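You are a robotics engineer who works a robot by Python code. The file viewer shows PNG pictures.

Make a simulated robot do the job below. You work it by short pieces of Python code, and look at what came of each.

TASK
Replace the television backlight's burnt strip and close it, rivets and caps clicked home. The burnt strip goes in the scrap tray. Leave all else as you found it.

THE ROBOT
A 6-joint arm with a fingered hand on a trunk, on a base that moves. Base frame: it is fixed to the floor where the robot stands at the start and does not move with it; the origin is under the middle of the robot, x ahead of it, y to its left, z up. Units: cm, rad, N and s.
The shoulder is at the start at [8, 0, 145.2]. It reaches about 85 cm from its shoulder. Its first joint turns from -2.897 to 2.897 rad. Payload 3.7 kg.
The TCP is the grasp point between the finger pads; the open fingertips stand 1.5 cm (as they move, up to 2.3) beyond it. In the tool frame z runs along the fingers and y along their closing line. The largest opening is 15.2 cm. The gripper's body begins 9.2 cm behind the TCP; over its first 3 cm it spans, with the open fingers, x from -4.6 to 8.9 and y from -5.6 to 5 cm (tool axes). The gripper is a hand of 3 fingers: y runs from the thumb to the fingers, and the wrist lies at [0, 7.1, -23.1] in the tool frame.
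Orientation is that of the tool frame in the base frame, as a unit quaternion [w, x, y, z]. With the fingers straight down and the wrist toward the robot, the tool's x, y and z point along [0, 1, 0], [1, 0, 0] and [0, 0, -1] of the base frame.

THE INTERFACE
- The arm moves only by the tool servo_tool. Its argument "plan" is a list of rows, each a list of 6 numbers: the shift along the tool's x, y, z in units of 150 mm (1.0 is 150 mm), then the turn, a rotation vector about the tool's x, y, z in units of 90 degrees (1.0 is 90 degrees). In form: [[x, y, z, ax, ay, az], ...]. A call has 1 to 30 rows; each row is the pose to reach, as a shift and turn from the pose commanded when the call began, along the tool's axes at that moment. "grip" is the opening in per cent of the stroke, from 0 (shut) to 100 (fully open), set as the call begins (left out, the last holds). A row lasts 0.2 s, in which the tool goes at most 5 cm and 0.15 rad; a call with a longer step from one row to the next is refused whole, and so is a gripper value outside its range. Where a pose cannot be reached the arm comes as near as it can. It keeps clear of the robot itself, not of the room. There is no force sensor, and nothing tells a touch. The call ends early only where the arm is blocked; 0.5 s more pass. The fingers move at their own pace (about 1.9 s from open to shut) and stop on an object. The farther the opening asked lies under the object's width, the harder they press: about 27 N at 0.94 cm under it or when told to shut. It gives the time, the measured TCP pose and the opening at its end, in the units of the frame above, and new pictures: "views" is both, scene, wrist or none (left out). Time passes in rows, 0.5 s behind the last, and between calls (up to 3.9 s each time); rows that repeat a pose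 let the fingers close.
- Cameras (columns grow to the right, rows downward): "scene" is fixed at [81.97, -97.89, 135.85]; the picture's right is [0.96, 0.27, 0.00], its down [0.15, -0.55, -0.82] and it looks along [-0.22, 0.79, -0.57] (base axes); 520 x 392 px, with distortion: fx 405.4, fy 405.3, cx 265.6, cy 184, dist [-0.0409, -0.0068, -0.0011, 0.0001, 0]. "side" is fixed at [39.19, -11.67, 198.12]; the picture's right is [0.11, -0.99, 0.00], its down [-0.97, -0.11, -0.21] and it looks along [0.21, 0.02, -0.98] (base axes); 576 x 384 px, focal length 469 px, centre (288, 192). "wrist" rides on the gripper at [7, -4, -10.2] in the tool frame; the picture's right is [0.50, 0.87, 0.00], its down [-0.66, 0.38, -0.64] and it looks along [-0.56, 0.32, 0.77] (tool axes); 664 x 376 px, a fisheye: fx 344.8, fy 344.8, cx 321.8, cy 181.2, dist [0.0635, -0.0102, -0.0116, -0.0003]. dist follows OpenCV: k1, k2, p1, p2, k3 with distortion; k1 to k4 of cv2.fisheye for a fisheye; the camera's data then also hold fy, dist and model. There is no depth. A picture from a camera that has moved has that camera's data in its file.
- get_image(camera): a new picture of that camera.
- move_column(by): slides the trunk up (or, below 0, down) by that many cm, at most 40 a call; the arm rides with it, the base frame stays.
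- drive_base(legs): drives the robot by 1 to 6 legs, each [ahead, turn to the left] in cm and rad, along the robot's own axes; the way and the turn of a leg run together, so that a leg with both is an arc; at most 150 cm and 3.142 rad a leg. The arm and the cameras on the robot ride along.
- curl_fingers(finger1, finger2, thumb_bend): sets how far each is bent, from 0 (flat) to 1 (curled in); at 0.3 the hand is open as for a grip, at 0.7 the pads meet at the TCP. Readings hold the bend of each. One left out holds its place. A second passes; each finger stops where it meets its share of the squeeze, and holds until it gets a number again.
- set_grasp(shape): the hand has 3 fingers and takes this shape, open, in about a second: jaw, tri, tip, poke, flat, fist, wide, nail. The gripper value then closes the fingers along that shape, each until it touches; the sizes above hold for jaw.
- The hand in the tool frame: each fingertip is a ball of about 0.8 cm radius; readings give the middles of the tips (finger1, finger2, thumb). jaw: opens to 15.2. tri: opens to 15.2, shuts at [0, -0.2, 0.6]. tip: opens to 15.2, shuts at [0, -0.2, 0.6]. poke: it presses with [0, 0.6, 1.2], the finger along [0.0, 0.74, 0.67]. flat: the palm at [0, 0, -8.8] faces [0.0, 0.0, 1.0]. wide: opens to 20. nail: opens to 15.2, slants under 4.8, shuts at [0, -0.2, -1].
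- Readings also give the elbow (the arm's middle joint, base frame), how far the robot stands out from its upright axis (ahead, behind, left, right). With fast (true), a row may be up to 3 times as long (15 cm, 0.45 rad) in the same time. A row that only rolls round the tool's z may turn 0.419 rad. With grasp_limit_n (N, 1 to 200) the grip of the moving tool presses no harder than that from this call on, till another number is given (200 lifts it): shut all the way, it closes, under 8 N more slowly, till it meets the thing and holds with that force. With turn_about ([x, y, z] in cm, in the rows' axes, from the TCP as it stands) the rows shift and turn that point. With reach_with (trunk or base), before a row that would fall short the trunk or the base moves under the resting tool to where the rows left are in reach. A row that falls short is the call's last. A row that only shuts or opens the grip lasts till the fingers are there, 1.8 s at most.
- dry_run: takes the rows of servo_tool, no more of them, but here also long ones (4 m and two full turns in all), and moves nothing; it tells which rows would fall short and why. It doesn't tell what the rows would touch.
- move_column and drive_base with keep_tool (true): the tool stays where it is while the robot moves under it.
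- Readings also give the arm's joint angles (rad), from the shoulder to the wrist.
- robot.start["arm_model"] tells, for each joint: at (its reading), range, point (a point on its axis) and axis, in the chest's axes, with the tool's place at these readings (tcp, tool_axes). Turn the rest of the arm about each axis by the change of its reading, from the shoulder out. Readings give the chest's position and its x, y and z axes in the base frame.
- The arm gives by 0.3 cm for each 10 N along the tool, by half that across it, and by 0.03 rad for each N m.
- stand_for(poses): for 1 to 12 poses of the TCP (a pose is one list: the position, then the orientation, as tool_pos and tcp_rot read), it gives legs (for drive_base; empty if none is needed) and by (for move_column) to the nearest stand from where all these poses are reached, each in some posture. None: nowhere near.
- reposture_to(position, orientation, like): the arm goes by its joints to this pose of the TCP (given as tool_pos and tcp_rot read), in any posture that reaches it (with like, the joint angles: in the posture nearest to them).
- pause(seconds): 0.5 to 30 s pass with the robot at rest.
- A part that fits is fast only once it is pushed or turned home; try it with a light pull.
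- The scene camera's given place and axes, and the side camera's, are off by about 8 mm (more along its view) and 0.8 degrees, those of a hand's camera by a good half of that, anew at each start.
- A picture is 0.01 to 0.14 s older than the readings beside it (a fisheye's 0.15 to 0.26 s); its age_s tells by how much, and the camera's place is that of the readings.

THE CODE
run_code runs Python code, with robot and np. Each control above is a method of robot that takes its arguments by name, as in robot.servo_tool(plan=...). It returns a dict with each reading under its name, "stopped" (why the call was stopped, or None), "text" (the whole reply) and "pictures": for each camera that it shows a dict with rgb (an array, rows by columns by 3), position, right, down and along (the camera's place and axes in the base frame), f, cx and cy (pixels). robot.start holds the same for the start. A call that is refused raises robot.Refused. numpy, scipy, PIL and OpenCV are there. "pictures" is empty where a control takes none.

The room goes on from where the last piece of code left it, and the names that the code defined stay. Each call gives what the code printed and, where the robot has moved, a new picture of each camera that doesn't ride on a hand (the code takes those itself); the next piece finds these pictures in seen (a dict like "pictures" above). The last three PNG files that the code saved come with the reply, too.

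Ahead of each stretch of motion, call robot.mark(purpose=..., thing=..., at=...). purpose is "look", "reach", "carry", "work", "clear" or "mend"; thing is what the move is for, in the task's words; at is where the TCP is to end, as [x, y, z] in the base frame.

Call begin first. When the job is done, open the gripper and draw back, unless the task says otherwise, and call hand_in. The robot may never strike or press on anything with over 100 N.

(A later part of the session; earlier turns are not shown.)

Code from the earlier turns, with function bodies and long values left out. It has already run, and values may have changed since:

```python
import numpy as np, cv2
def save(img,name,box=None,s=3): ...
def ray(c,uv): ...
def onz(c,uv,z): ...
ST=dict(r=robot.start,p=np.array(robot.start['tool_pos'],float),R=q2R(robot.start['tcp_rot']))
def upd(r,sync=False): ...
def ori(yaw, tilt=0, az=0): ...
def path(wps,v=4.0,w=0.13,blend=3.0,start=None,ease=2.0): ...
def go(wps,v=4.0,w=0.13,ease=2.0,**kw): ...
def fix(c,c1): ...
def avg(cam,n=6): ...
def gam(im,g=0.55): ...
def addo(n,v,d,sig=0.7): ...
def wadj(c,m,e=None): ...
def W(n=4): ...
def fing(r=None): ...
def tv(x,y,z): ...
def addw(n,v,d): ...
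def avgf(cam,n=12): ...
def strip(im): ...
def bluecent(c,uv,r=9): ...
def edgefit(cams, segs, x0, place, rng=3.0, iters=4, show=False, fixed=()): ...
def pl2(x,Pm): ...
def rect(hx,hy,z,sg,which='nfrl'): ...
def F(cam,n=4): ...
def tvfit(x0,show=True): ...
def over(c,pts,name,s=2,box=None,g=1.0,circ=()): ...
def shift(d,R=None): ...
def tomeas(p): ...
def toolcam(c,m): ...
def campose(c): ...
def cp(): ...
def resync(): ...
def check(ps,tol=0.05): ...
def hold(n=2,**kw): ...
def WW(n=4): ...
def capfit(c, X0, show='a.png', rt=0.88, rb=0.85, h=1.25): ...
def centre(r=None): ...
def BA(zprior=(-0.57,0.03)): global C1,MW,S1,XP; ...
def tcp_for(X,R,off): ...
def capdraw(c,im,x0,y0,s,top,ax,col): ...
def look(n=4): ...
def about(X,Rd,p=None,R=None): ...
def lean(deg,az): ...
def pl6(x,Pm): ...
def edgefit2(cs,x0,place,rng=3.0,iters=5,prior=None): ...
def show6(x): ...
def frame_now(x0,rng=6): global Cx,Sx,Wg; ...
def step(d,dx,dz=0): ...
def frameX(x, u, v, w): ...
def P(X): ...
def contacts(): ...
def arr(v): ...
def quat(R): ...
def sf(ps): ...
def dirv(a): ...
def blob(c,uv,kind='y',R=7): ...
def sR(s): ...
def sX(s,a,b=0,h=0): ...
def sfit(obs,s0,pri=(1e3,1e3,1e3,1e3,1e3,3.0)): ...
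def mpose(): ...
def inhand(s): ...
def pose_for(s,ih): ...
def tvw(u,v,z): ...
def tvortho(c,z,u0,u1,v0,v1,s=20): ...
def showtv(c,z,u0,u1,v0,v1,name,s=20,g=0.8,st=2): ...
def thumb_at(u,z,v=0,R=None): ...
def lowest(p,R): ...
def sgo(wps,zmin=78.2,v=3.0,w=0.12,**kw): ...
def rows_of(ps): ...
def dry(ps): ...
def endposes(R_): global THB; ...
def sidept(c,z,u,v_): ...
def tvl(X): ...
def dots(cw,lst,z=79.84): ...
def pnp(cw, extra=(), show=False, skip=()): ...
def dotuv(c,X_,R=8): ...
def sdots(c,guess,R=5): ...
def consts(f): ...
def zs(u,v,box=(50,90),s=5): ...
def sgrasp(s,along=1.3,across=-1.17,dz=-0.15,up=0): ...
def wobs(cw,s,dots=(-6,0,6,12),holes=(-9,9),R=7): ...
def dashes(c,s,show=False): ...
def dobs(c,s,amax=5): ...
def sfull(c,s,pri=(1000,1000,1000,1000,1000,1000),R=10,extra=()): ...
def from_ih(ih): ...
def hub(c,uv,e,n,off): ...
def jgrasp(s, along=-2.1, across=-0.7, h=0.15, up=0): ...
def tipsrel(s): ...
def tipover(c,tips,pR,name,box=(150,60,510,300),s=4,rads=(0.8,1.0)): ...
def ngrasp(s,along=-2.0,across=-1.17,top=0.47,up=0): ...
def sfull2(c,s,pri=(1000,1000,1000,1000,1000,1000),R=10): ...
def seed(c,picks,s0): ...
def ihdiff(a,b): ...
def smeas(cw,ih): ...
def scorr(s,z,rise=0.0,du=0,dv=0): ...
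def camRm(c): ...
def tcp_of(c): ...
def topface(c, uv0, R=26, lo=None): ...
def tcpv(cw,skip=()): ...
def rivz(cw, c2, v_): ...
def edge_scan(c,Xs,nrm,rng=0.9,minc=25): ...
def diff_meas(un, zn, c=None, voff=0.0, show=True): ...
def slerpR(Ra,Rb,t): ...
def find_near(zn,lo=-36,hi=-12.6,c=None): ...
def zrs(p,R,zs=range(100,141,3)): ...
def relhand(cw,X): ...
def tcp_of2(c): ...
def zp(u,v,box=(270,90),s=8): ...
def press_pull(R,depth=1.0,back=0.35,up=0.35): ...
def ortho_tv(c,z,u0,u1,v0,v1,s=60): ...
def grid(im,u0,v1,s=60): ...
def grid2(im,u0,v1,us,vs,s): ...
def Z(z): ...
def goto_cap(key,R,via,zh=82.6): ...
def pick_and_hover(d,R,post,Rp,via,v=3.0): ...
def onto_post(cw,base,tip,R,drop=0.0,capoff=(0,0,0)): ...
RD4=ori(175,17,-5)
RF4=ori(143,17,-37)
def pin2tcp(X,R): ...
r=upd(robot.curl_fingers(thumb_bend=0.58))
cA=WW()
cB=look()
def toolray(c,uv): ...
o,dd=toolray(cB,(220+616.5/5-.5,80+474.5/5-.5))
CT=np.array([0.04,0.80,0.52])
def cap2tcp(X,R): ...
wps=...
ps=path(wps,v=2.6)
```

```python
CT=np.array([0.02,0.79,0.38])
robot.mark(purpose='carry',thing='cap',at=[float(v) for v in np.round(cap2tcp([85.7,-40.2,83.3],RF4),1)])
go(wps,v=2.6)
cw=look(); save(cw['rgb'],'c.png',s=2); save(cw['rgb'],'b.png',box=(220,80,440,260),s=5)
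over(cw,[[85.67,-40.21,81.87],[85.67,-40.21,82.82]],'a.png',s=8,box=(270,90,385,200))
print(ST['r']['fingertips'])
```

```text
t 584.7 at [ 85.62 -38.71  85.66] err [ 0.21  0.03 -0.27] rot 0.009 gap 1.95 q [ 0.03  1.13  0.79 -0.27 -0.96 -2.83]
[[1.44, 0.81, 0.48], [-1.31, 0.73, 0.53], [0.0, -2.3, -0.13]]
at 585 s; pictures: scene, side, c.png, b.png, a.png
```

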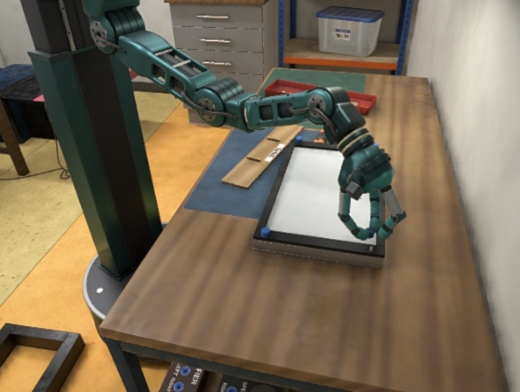

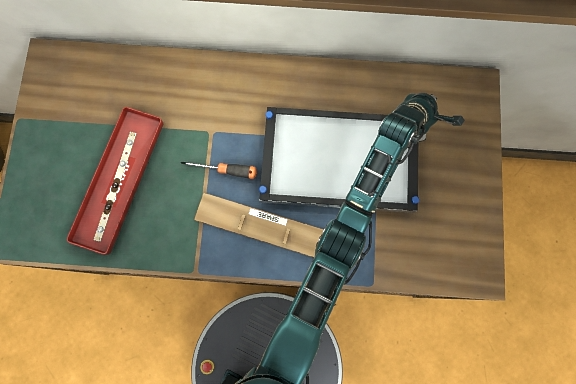

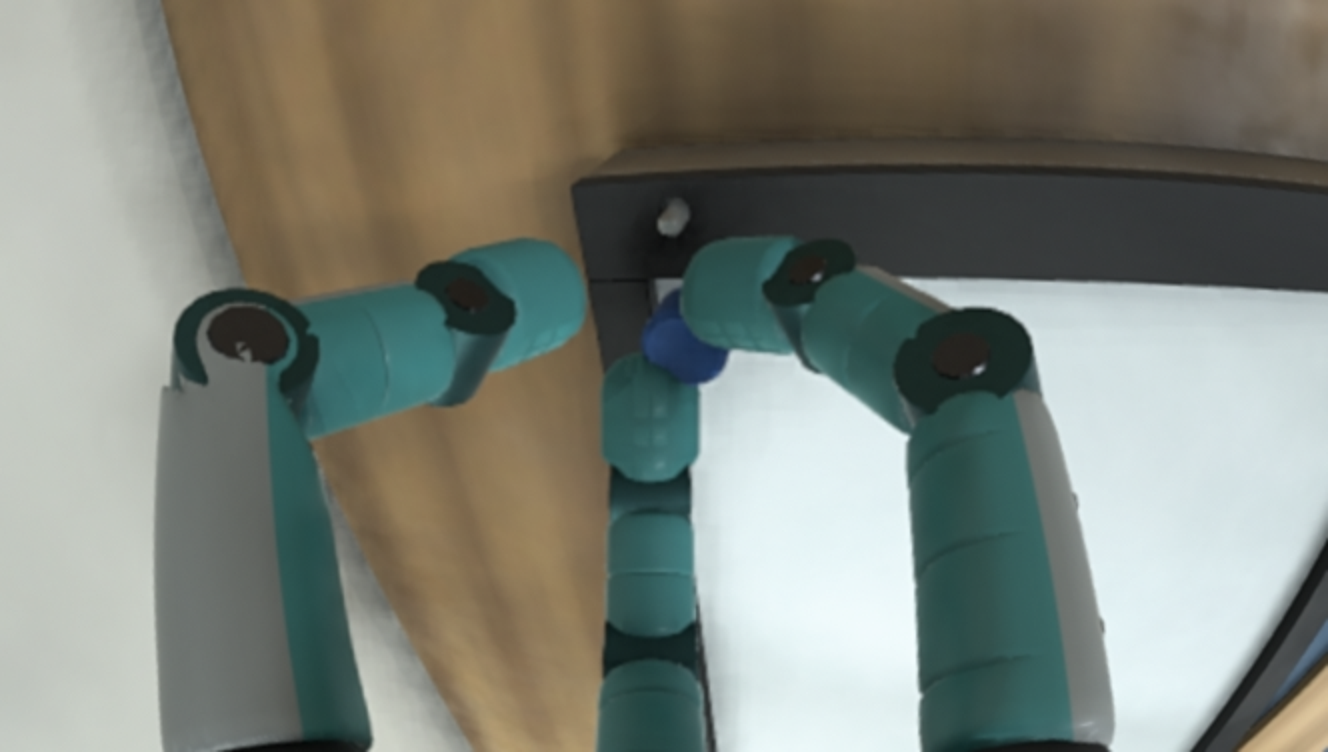

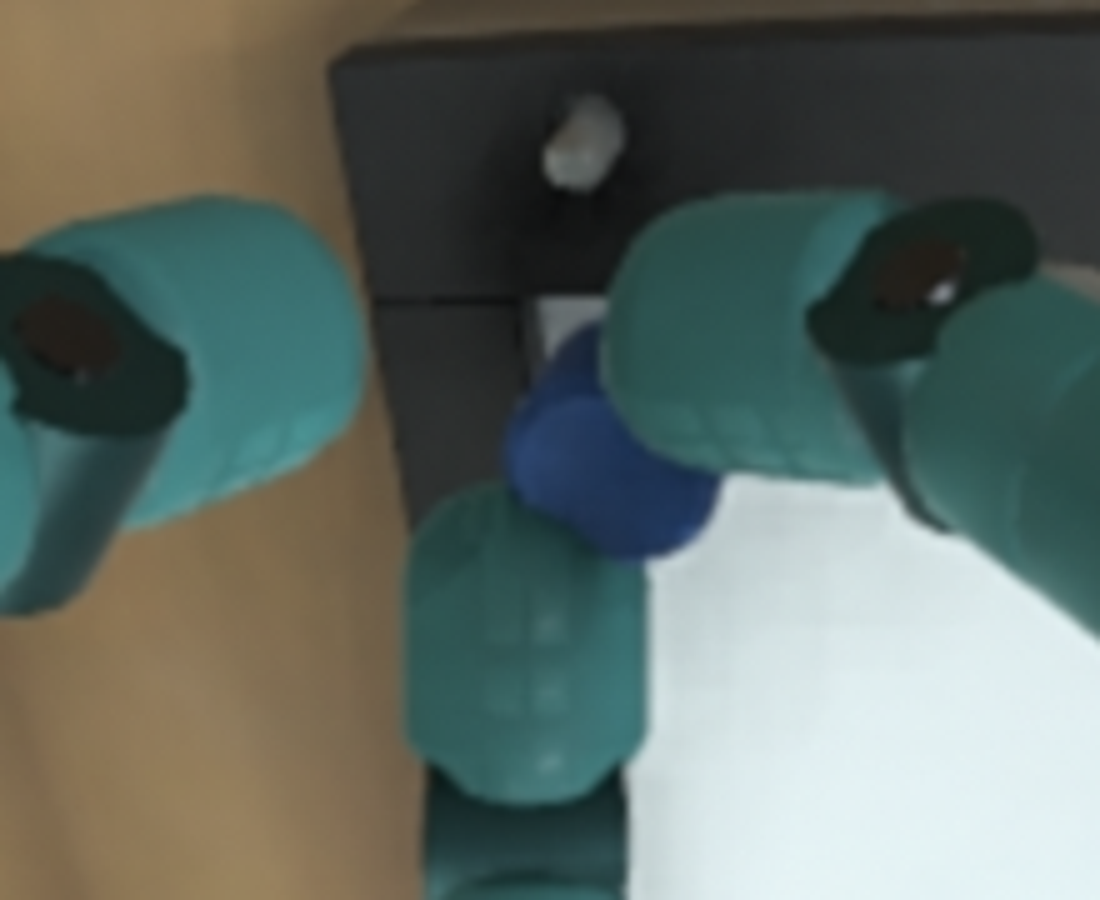

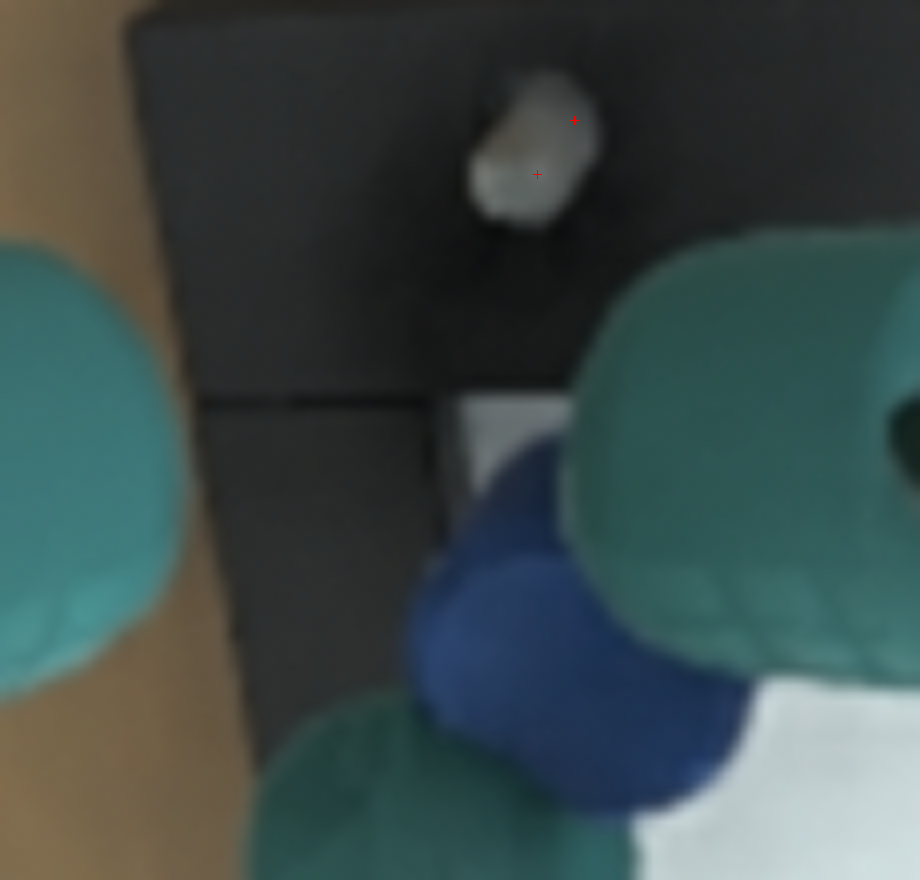

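```python
Xb=np.ravel(onz(cw,zp(549,124),81.87)); Xt=np.ravel(onz(cw,zp(516,182),82.82)); pt_,Rt_=tcp_of2(cw)
tg=(Xb+Xt)/2; CT=np.array([0.02,0.79,0.42]); capc=pt_+Rt_@CT
print(Xb,Xt,pt_,capc)
dF=np.r_[tg[:2]-capc[:2],84.35-capc[2]]; print(dF)
cw_post=cw
robot.mark(purpose='work',thing='cap',at=[float(v) for v in np.round(cap2tcp([tg[0],tg[1],83.14],RF4),1)])
go([(ST['p']+dF,RF4)],v=0.6)
cw=look(); save(cw['rgb'],'b.png',box=(220,60,440,260),s=5)
pt2,Rt2=tcp_of2(cw); print('cap now',pt2+Rt2@CT,'target',tg)
# frame corner marks seen in the former picture, carried over
M=[np.ravel(onz(cw_post,zp(u,v),81.87)) for u,v in [(126,30),(196,402),(428,402)]]
over(cw,M+[Xb,Xt],'a.png',s=8,box=(270,100,385,210))
```

```text
[ 85.82 -40.19  81.87] [ 85.79 -40.16  82.82] [ 85.54 -38.74  85.71] [ 85.03 -38.37  85.07]
[ 0.78 -1.8  -0.72]
t 586.6 at [ 86.22 -40.46  84.88] err [ 0.03  0.08 -0.33] rot 0.009 gap 1.95 q [ 0.06  1.22  0.58 -0.28 -0.83 -2.81]
cap now [ 85.73 -40.18  84.25] target [ 85.81 -40.18  82.34]
at 587 s; pictures: scene, side, b.png, a.png
```

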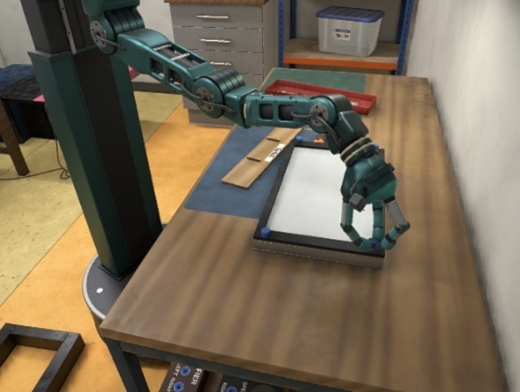

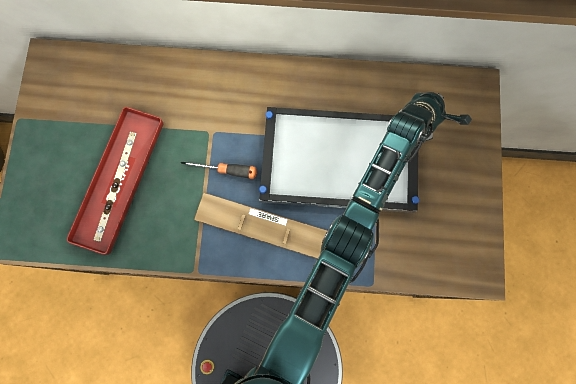

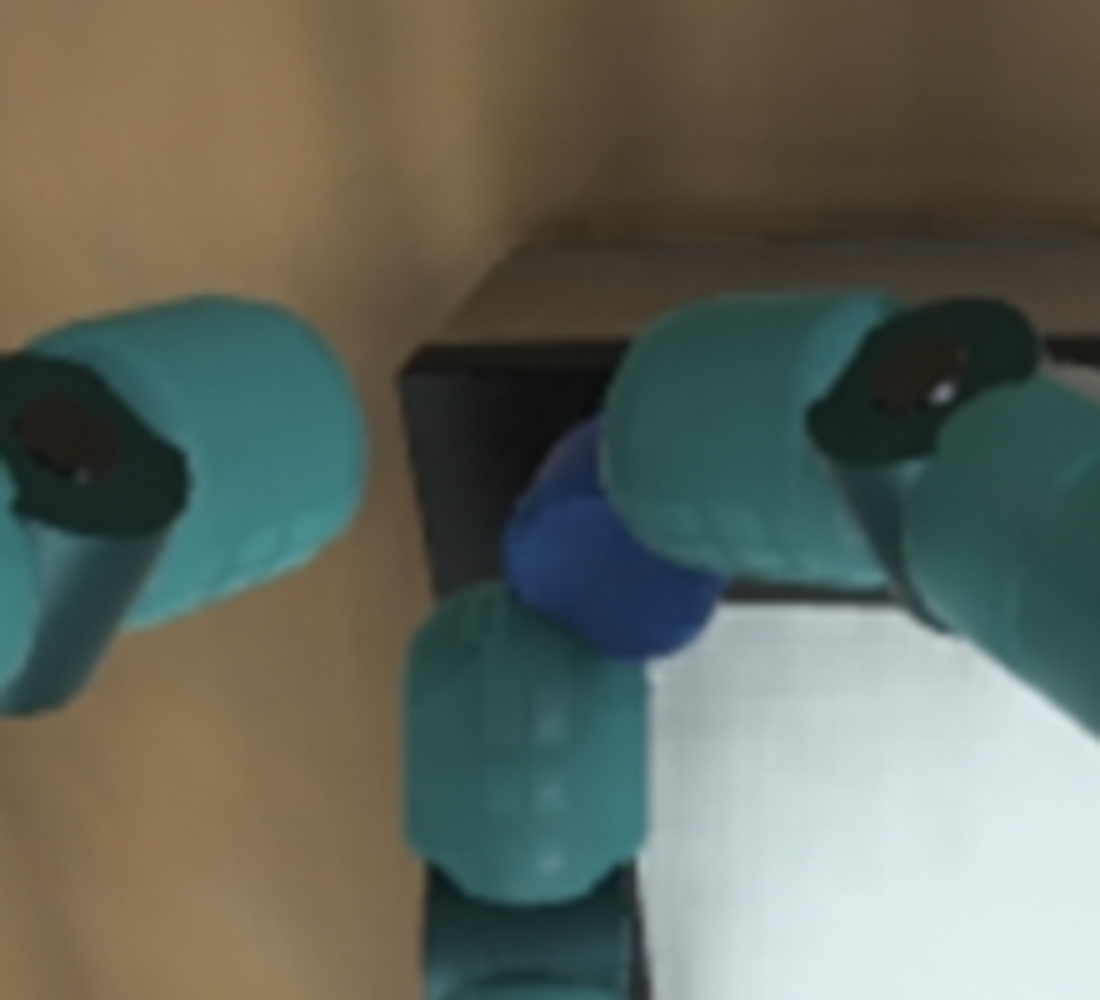

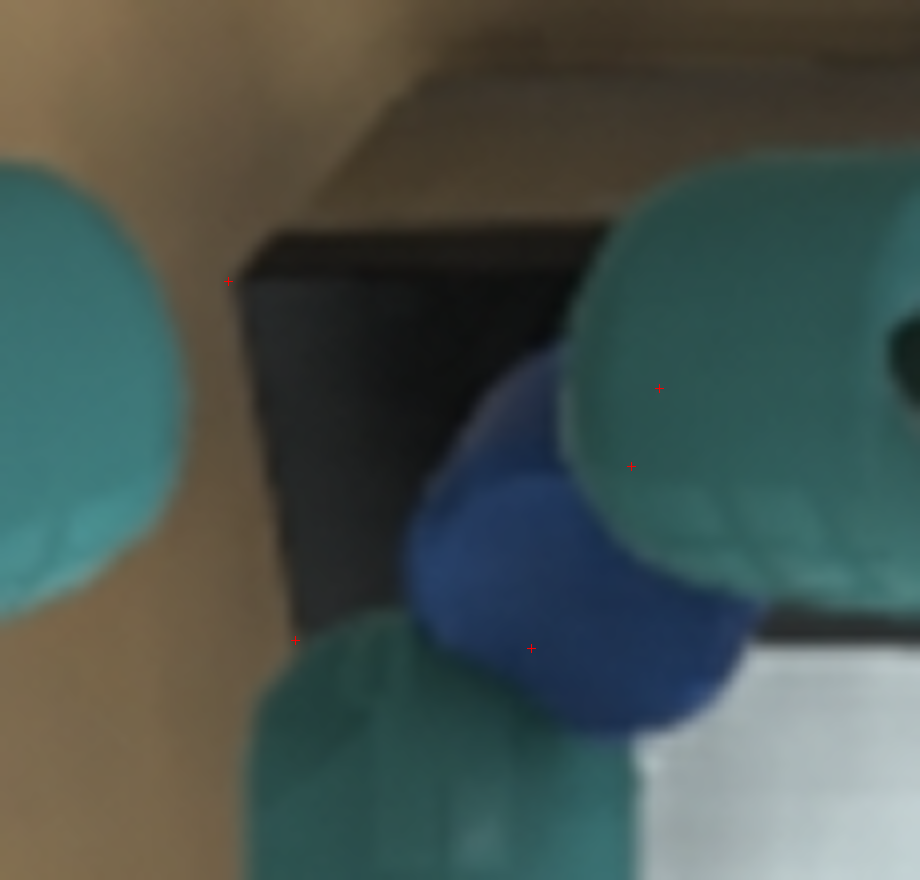

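```python
go([(ST['p']+[0.02,0,-1.12],RF4)],v=0.3)
cw=look(); save(cw['rgb'],'b.png',box=(220,60,440,260),s=5)
pt2,Rt2=tcp_of2(cw); print('cap now',pt2+Rt2@CT,ST['r']['chest axes'][2],ST['r']['fingertips'])
Cx=F('scene',4); save(gam(Cx['rgb'],.7),'a.png',(340,205,410,275),12)
```

```text
t 588.4 at [ 86.26 -40.55  83.94] err [ 0.05 -0.01 -0.15] rot 0.009 gap 1.96 q [ 0.05  1.22  0.54 -0.29 -0.79 -2.79]
cap now [ 85.71 -40.11  83.26] [-0.0001, 0.0, 1.0] [[1.44, 0.81, 0.48], [-1.25, 0.72, 0.51], [0.0, -2.3, -0.13]]
at 589 s; pictures: scene, side, b.png, a.png
```

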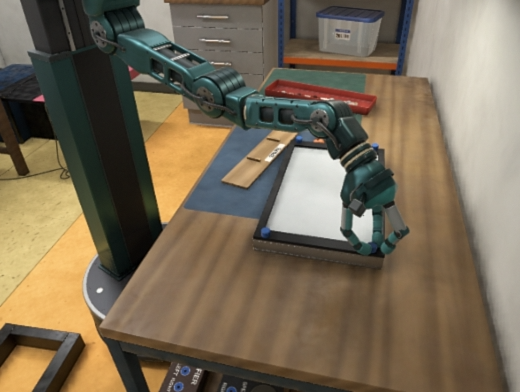

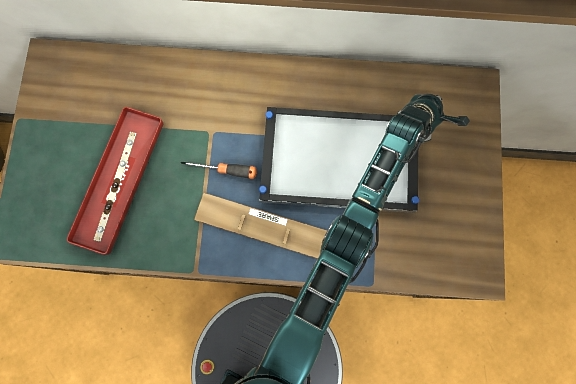

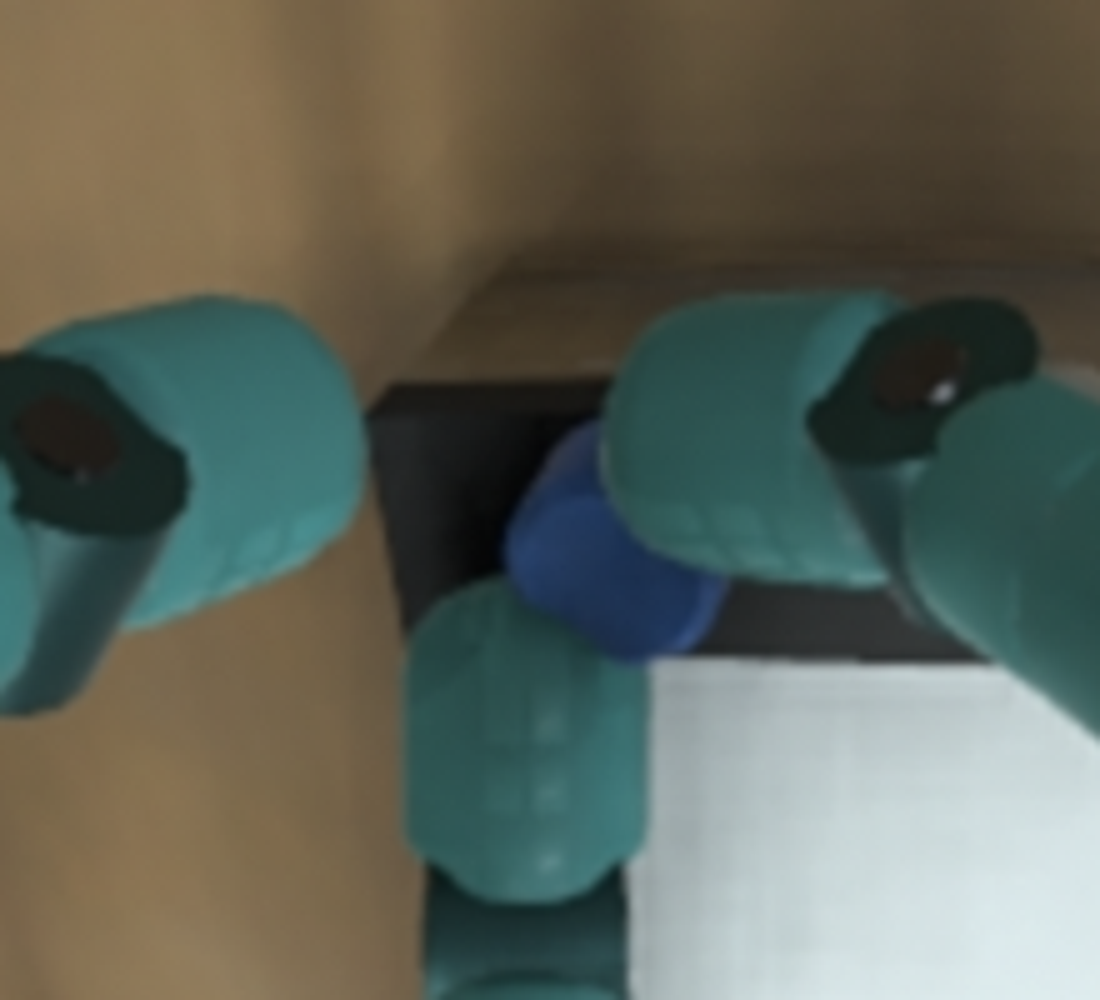

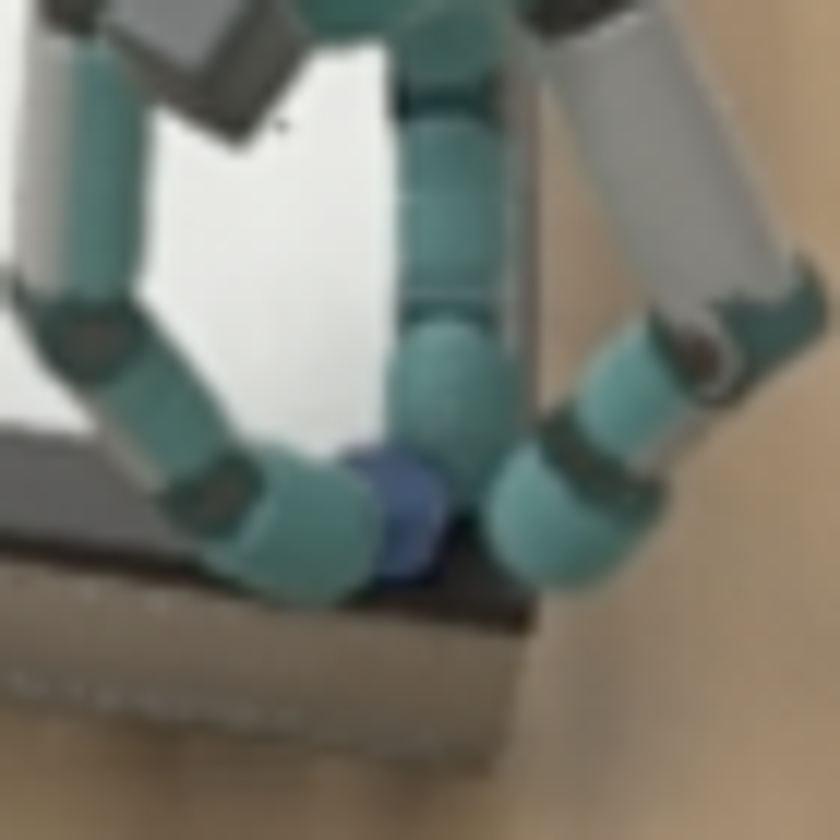

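```python
robot.mark(purpose='work',thing='cap',at=[86.0,-40.3,84.9])
hold(2,grip=20)
PP=np.array([0,0.3,0.6])
off=ST['p']-mpose()[0]; print(off)
capF=np.array([85.78,-40.18,83.14])
pP=capF-RF4@PP; pP[2]=0
go([(ST['p']+[0,0,1.2],RF4),(pP+[off[0],off[1],85.9],RF4)],v=0.9)
c1=look(); save(c1['rgb'],'b.png',box=(220,60,440,260),s=5)
X=capfit(c1,capF,'c.png',rt=.9,rb=.88); pt2,Rt2=tcp_of2(c1); print('press point',np.round(pt2+Rt2@PP,2), ST['r']['tool_pos'])
```

```text
t 590.0 at [ 86.28 -40.55  83.91] err [ 0.07 -0.01 -0.18] rot 0.009 gap 3.34 q [ 0.05  1.22  0.53 -0.29 -0.79 -2.79]
[-0.07  0.01  0.18]
t 591.5 at [ 85.96 -40.07  85.62] err [ 0.16  0.17 -0.28] rot 0.009 gap 3.11 q [ 0.05  1.19  0.66 -0.27 -0.88 -2.83]
cap [ 85.88 -39.91  83.14] med 0.85 rel hand [-0.05  0.18 -2.46]
press point [ 85.81 -40.13  84.97] [85.79, -40.19, 85.52]
at 592 s; pictures: scene, side, b.png, c.png
```

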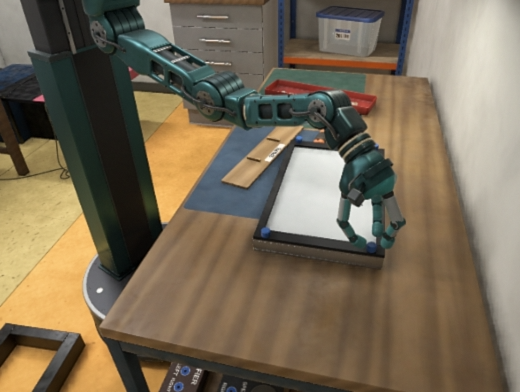

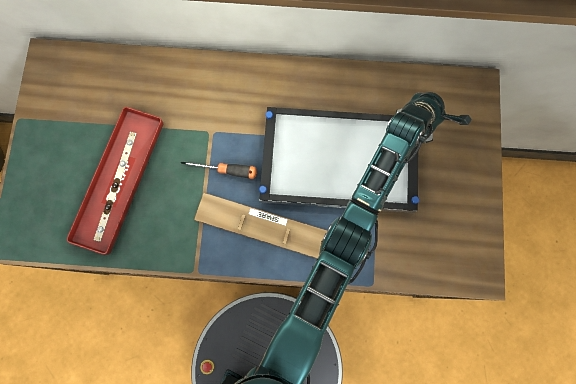

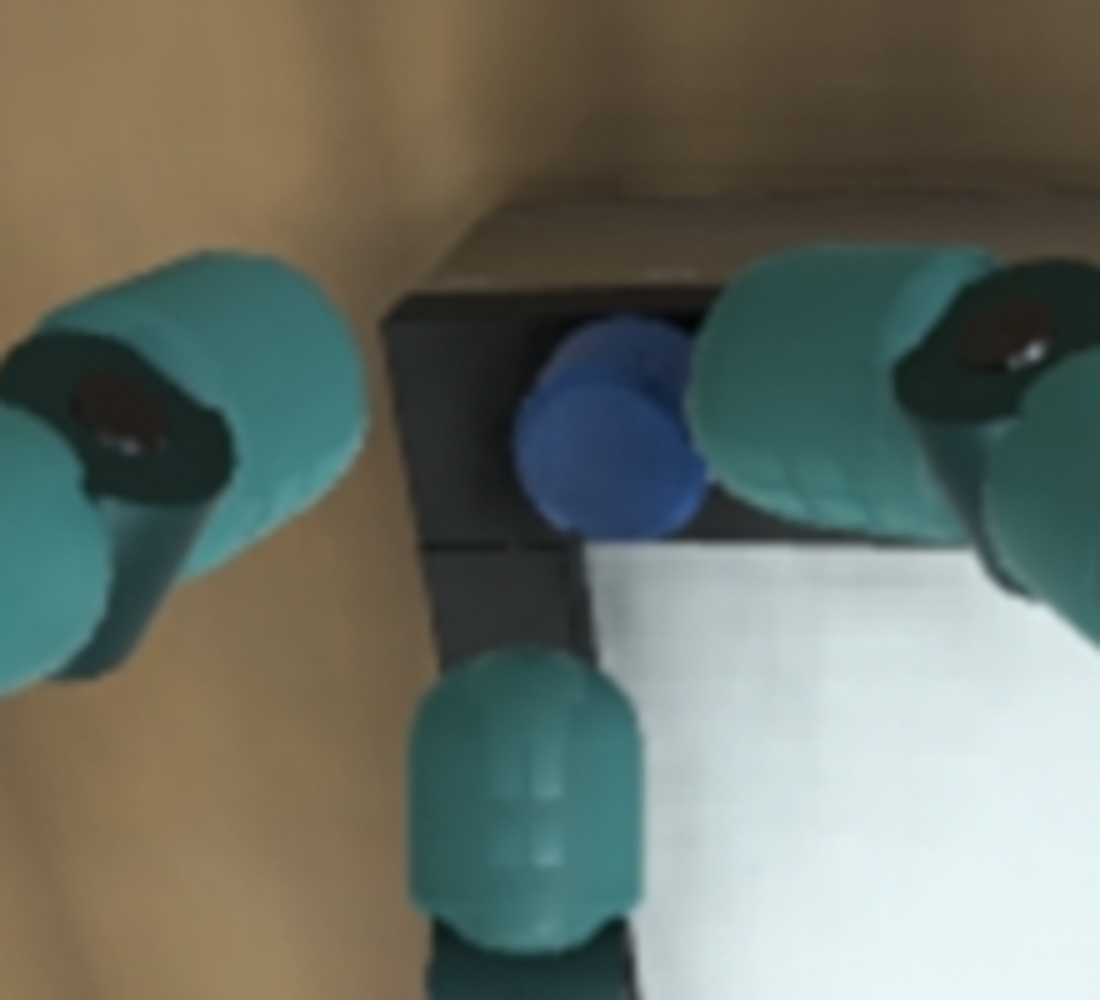

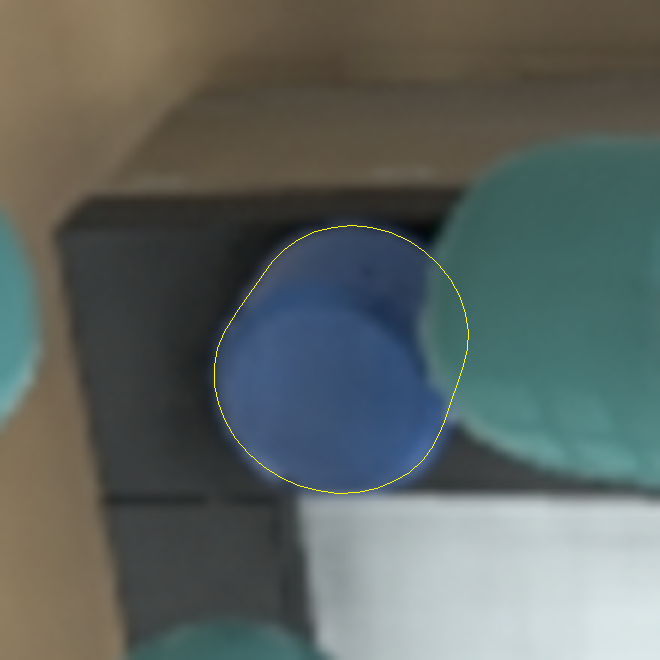

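```python
hold(1,grip=0)
pG=ST['p'].copy()+[0.05,0.1,0]; pG[2]=0
go([(pG+[0,0,83.9],RF4)],v=0.5)
r=ST['r']; print(r['tool_pos'],r['chest axes'][2],r['fingertips'])
c2=WW(); save(c2['rgb'],'a.png',box=(220,60,440,260),s=5); print(np.round(tcp_of2(c2)[0],2))
Cx=F('scene',4); save(gam(Cx['rgb'],.7),'b.png',(340,205,410,275),12)
```

```text
t 593.7 at [ 85.79 -40.19  85.54] err [-0.01  0.05 -0.36] rot 0.009 gap 0.0 q [ 0.05  1.19  0.66 -0.27 -0.88 -2.83]
t 595.2 at [ 85.89 -40.26  84.94] err [ 0.04 -0.12  1.04] rot 0.019 gap 0.0 q [ 0.05  1.18  0.65 -0.28 -0.85 -2.81]
[85.89, -40.26, 84.94] [-0.003, 0.0011, 1.0] [[0.46, 0.26, 0.6], [-0.53, 0.27, 0.6], [0.02, -0.61, 0.5]]
[ 85.86 -40.27  84.79]
at 595 s; pictures: scene, side, a.png, b.png
```

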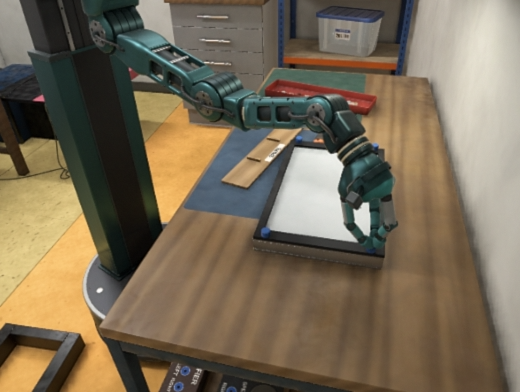

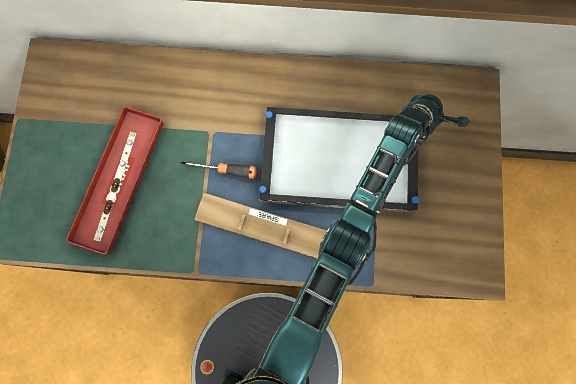

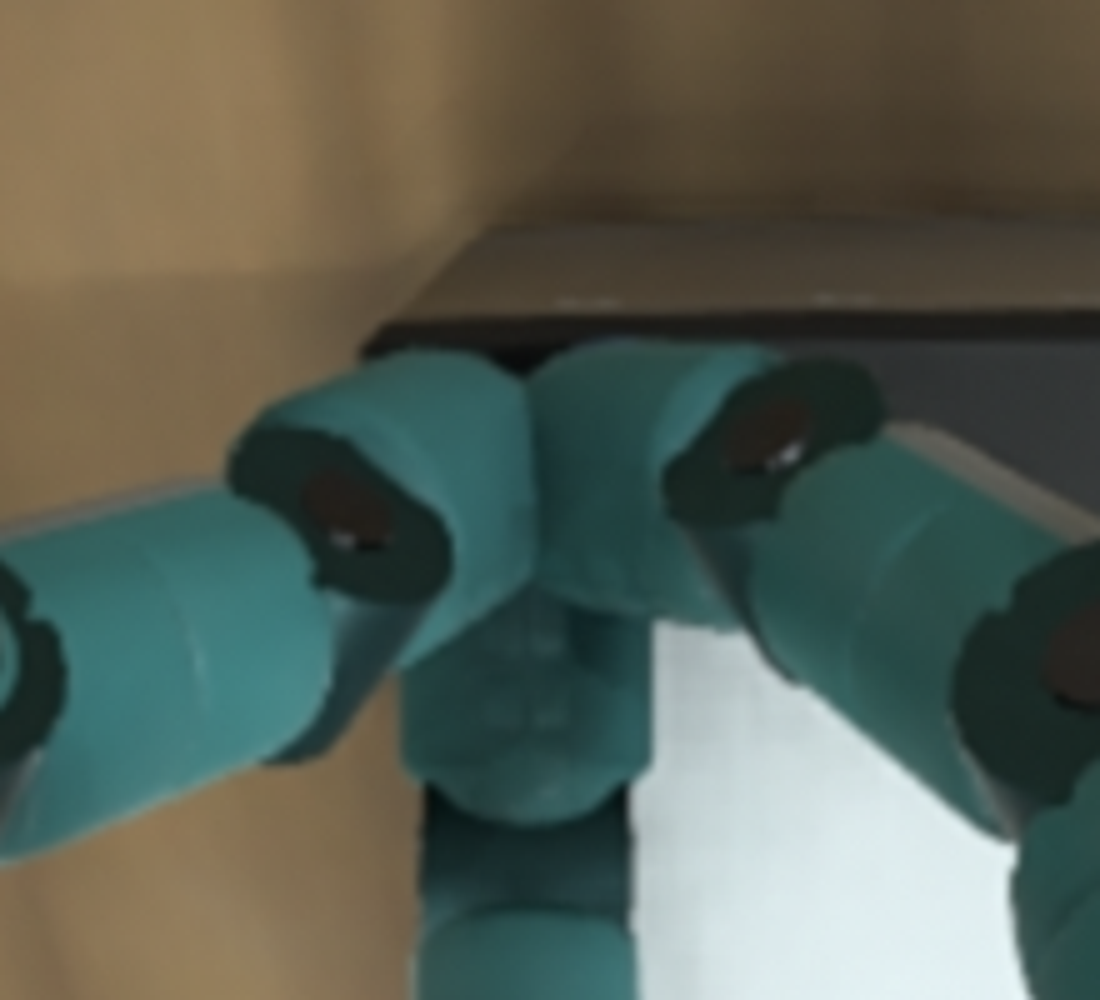

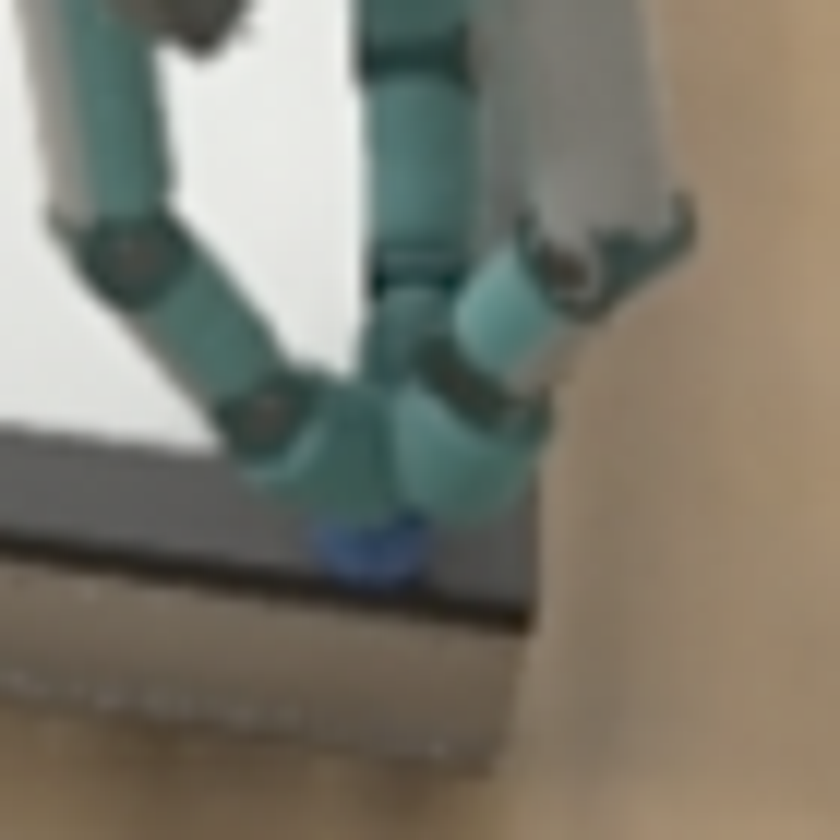

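```python
robot.mark(purpose='work',thing='cap',at=[86.4,-40.6,84.4])
go([(pG+[0,0,85.7],RF4)],v=0.9)
hold(1,grip=20)
pH=np.array([86.21+0.10,-40.54-0.06,0])
go([(pH+[0,0,85.2],RF4),(pH+[0,0,84.02],RF4)],v=0.7)
c0=look(); save(c0['rgb'],'a.png',box=(220,60,440,260),s=5); print(ST['r']['chest axes'][2],ST['r']['fingertips'])
```

```text
t 596.5 at [ 86.07 -40.06  85.39] err [ 0.22  0.08 -0.31] rot 0.007 gap 0.0 q [ 0.05  1.19  0.65 -0.27 -0.88 -2.82]
t 597.5 at [ 86.07 -40.11  85.41] err [ 0.22  0.03 -0.29] rot 0.008 gap 2.99 q [ 0.05  1.19  0.65 -0.27 -0.88 -2.82]
t 598.7 at [ 86.61 -40.53  83.91] err [ 0.3   0.07 -0.11] rot 0.010 gap 3.03 q [ 0.06  1.23  0.51 -0.29 -0.77 -2.79]
[-0.0002, 0.0001, 1.0] [[2.01, 1.21, 0.69], [-2.01, 1.24, 0.54], [-0.06, -2.32, 0.62]]
at 599 s; pictures: scene, side, a.png
```

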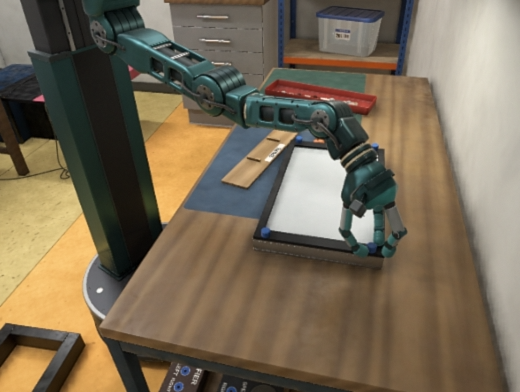

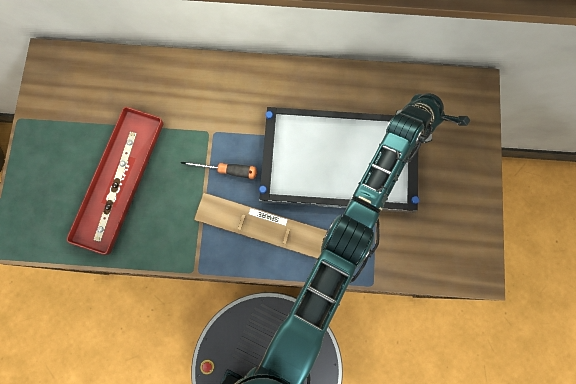

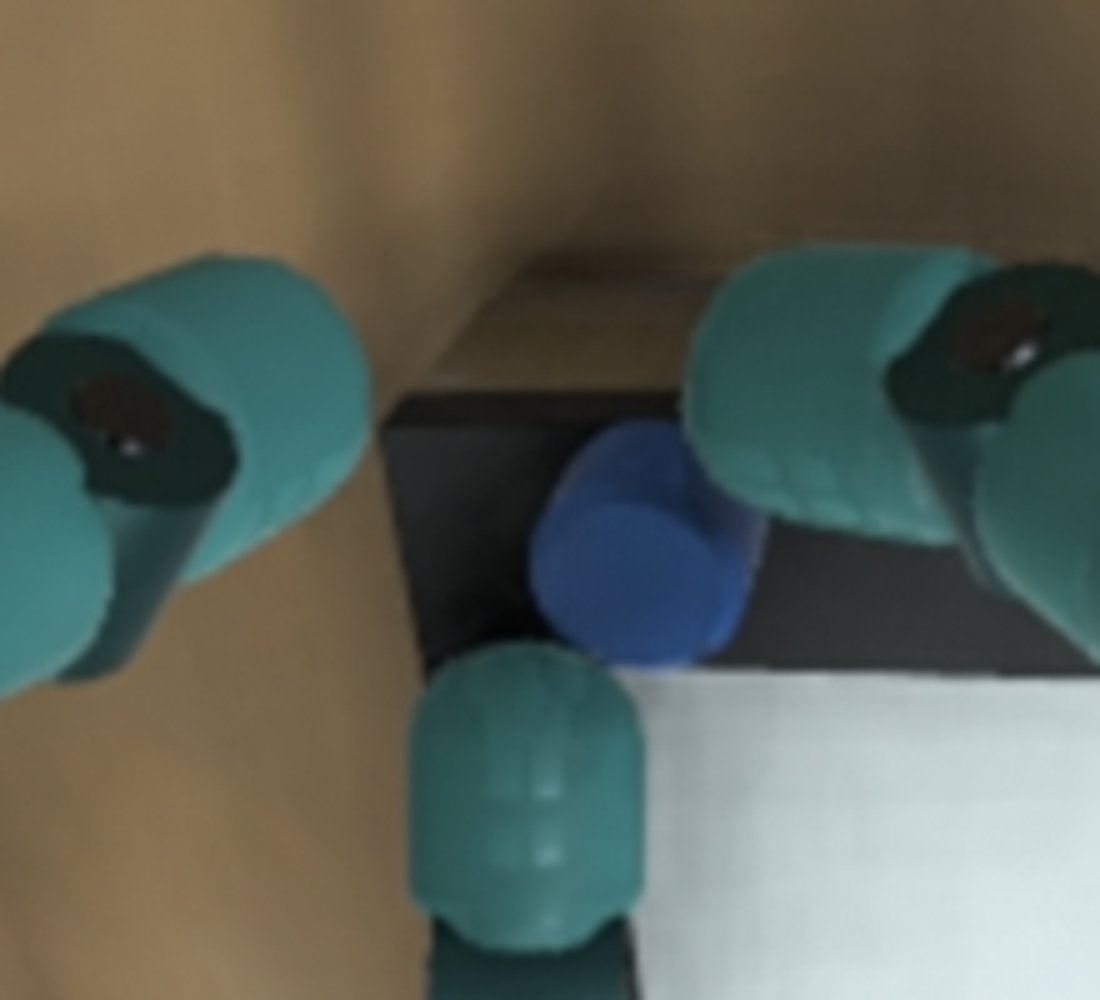

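```python
hold(4,grip=9,grasp_limit_n=2)
ca=look(); print(ST['r']['fingertips'],ST['r']['tool_pos'],ST['r']['bend'])
save(ca['rgb'],'a.png',box=(220,60,440,260),s=5)
```

```text
t 601.2 at [ 86.41 -40.55  83.67] err [ 0.1   0.05 -0.35] rot 0.007 gap 1.97 q [ 0.06  1.23  0.51 -0.29 -0.77 -2.79]
[[1.62, 0.89, 0.61], [-1.49, 0.89, 0.62], [0.04, -1.59, 0.5]] [86.41, -40.55, 83.67] [0.65, 0.65, 0.65]
at 602 s; pictures: scene, side, a.png
```

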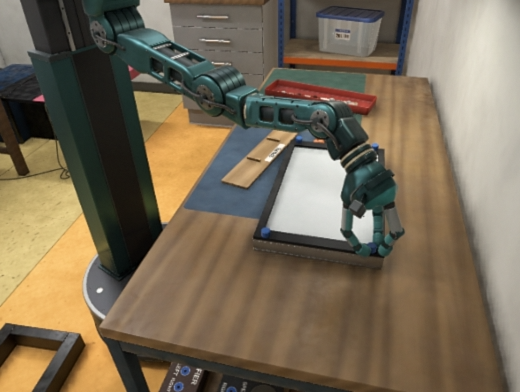

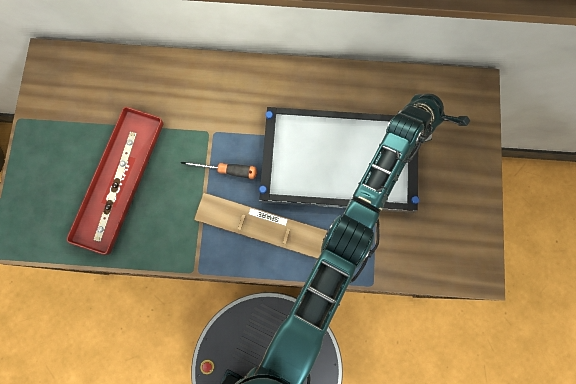

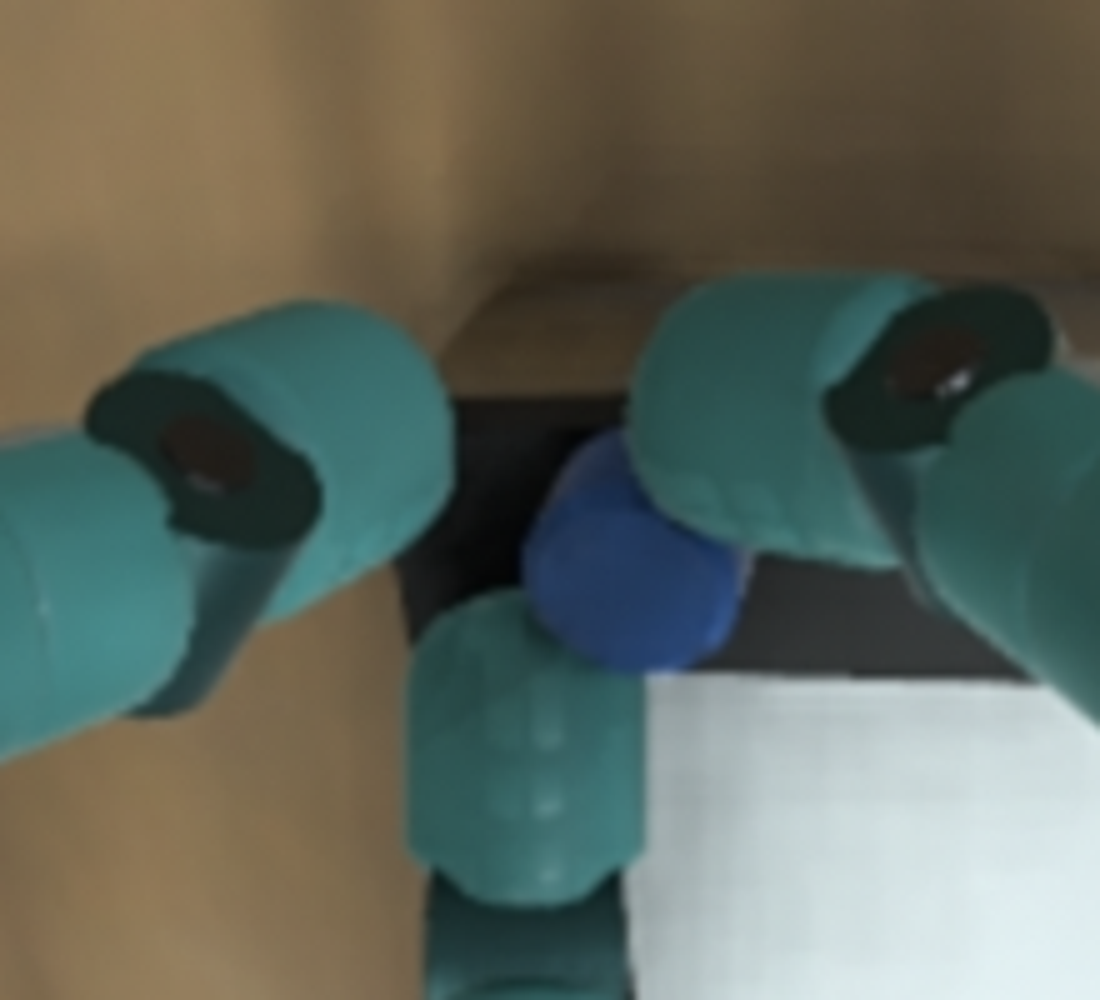

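```python
go([(ST['p']+[0,0,0.7],RF4)],v=0.15)
cb=look(); print(ST['r']['fingertips'],ST['r']['tool_pos'])
save(cb['rgb'],'a.png',box=(220,60,440,260),s=5)
```

```text
t 603.4 at [ 86.47 -40.59  84.5 ] err [ 0.16  0.01 -0.22] rot 0.008 gap 1.93 q [ 0.06  1.23  0.53 -0.29 -0.79 -2.79]
[[1.41, 0.74, 0.61], [-1.27, 0.76, 0.6], [0.04, -1.59, 0.5]] [86.47, -40.59, 84.5]
at 604 s; pictures: scene, side, a.png
```

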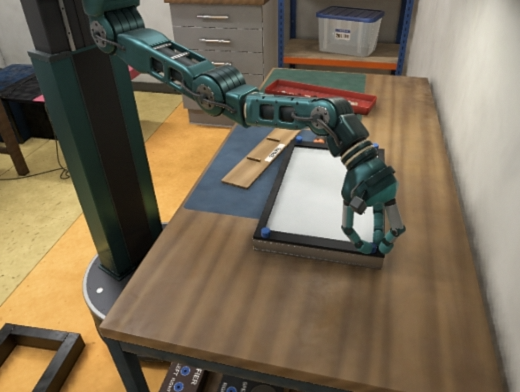

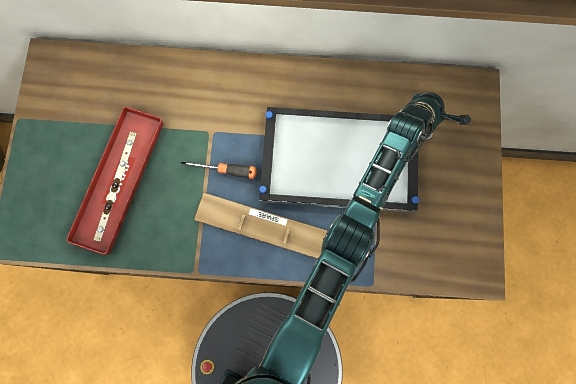

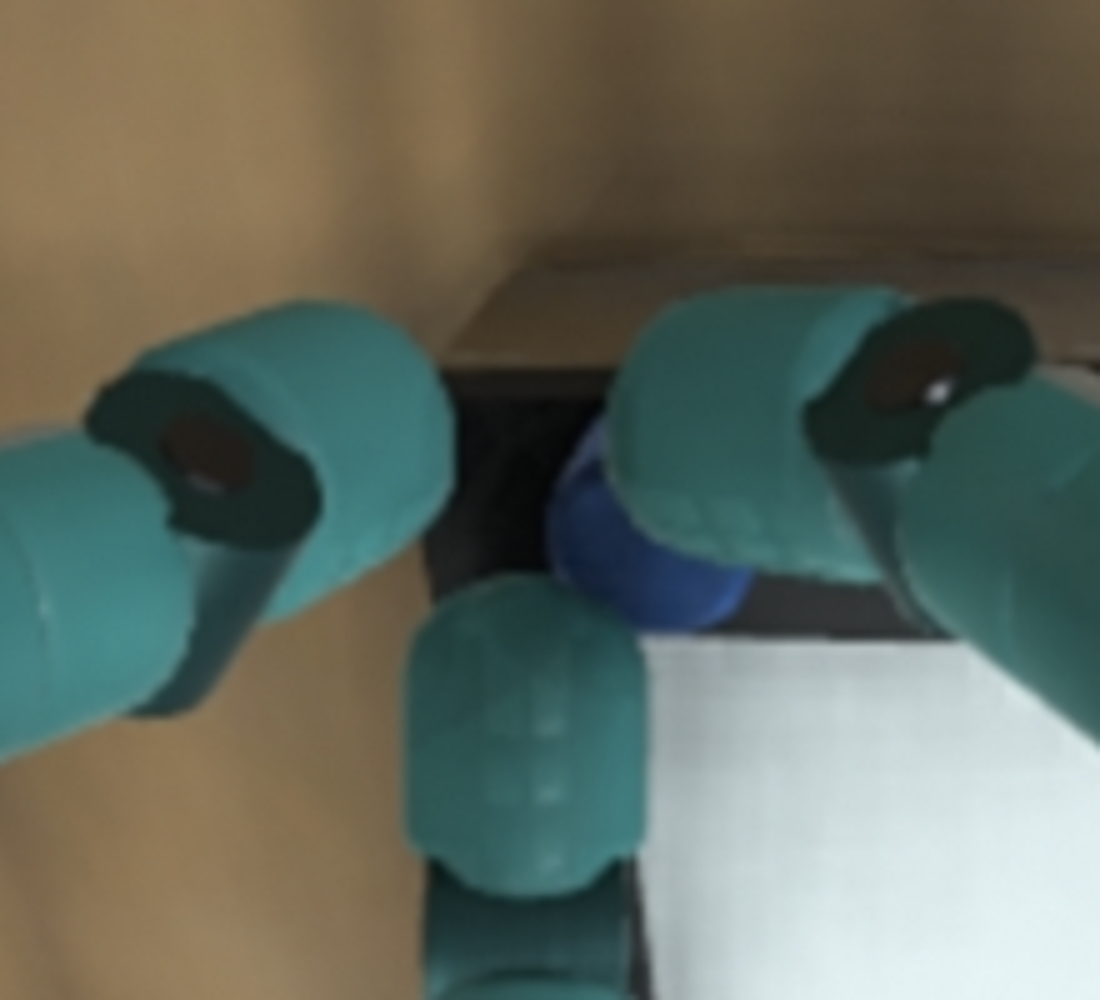

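```python
import linecache,re
ks=sorted([k for k in linecache.cache if re.search(r'code\d+',k)],key=lambda k:int(re.search(r'code(\d+)',k).group(1)))
print(len(ks),ks[:3])
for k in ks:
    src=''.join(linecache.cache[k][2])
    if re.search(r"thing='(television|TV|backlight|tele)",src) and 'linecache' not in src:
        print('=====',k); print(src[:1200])
```

```text
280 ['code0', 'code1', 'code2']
at 604 s; pictures: none, as the robot has not moved
```

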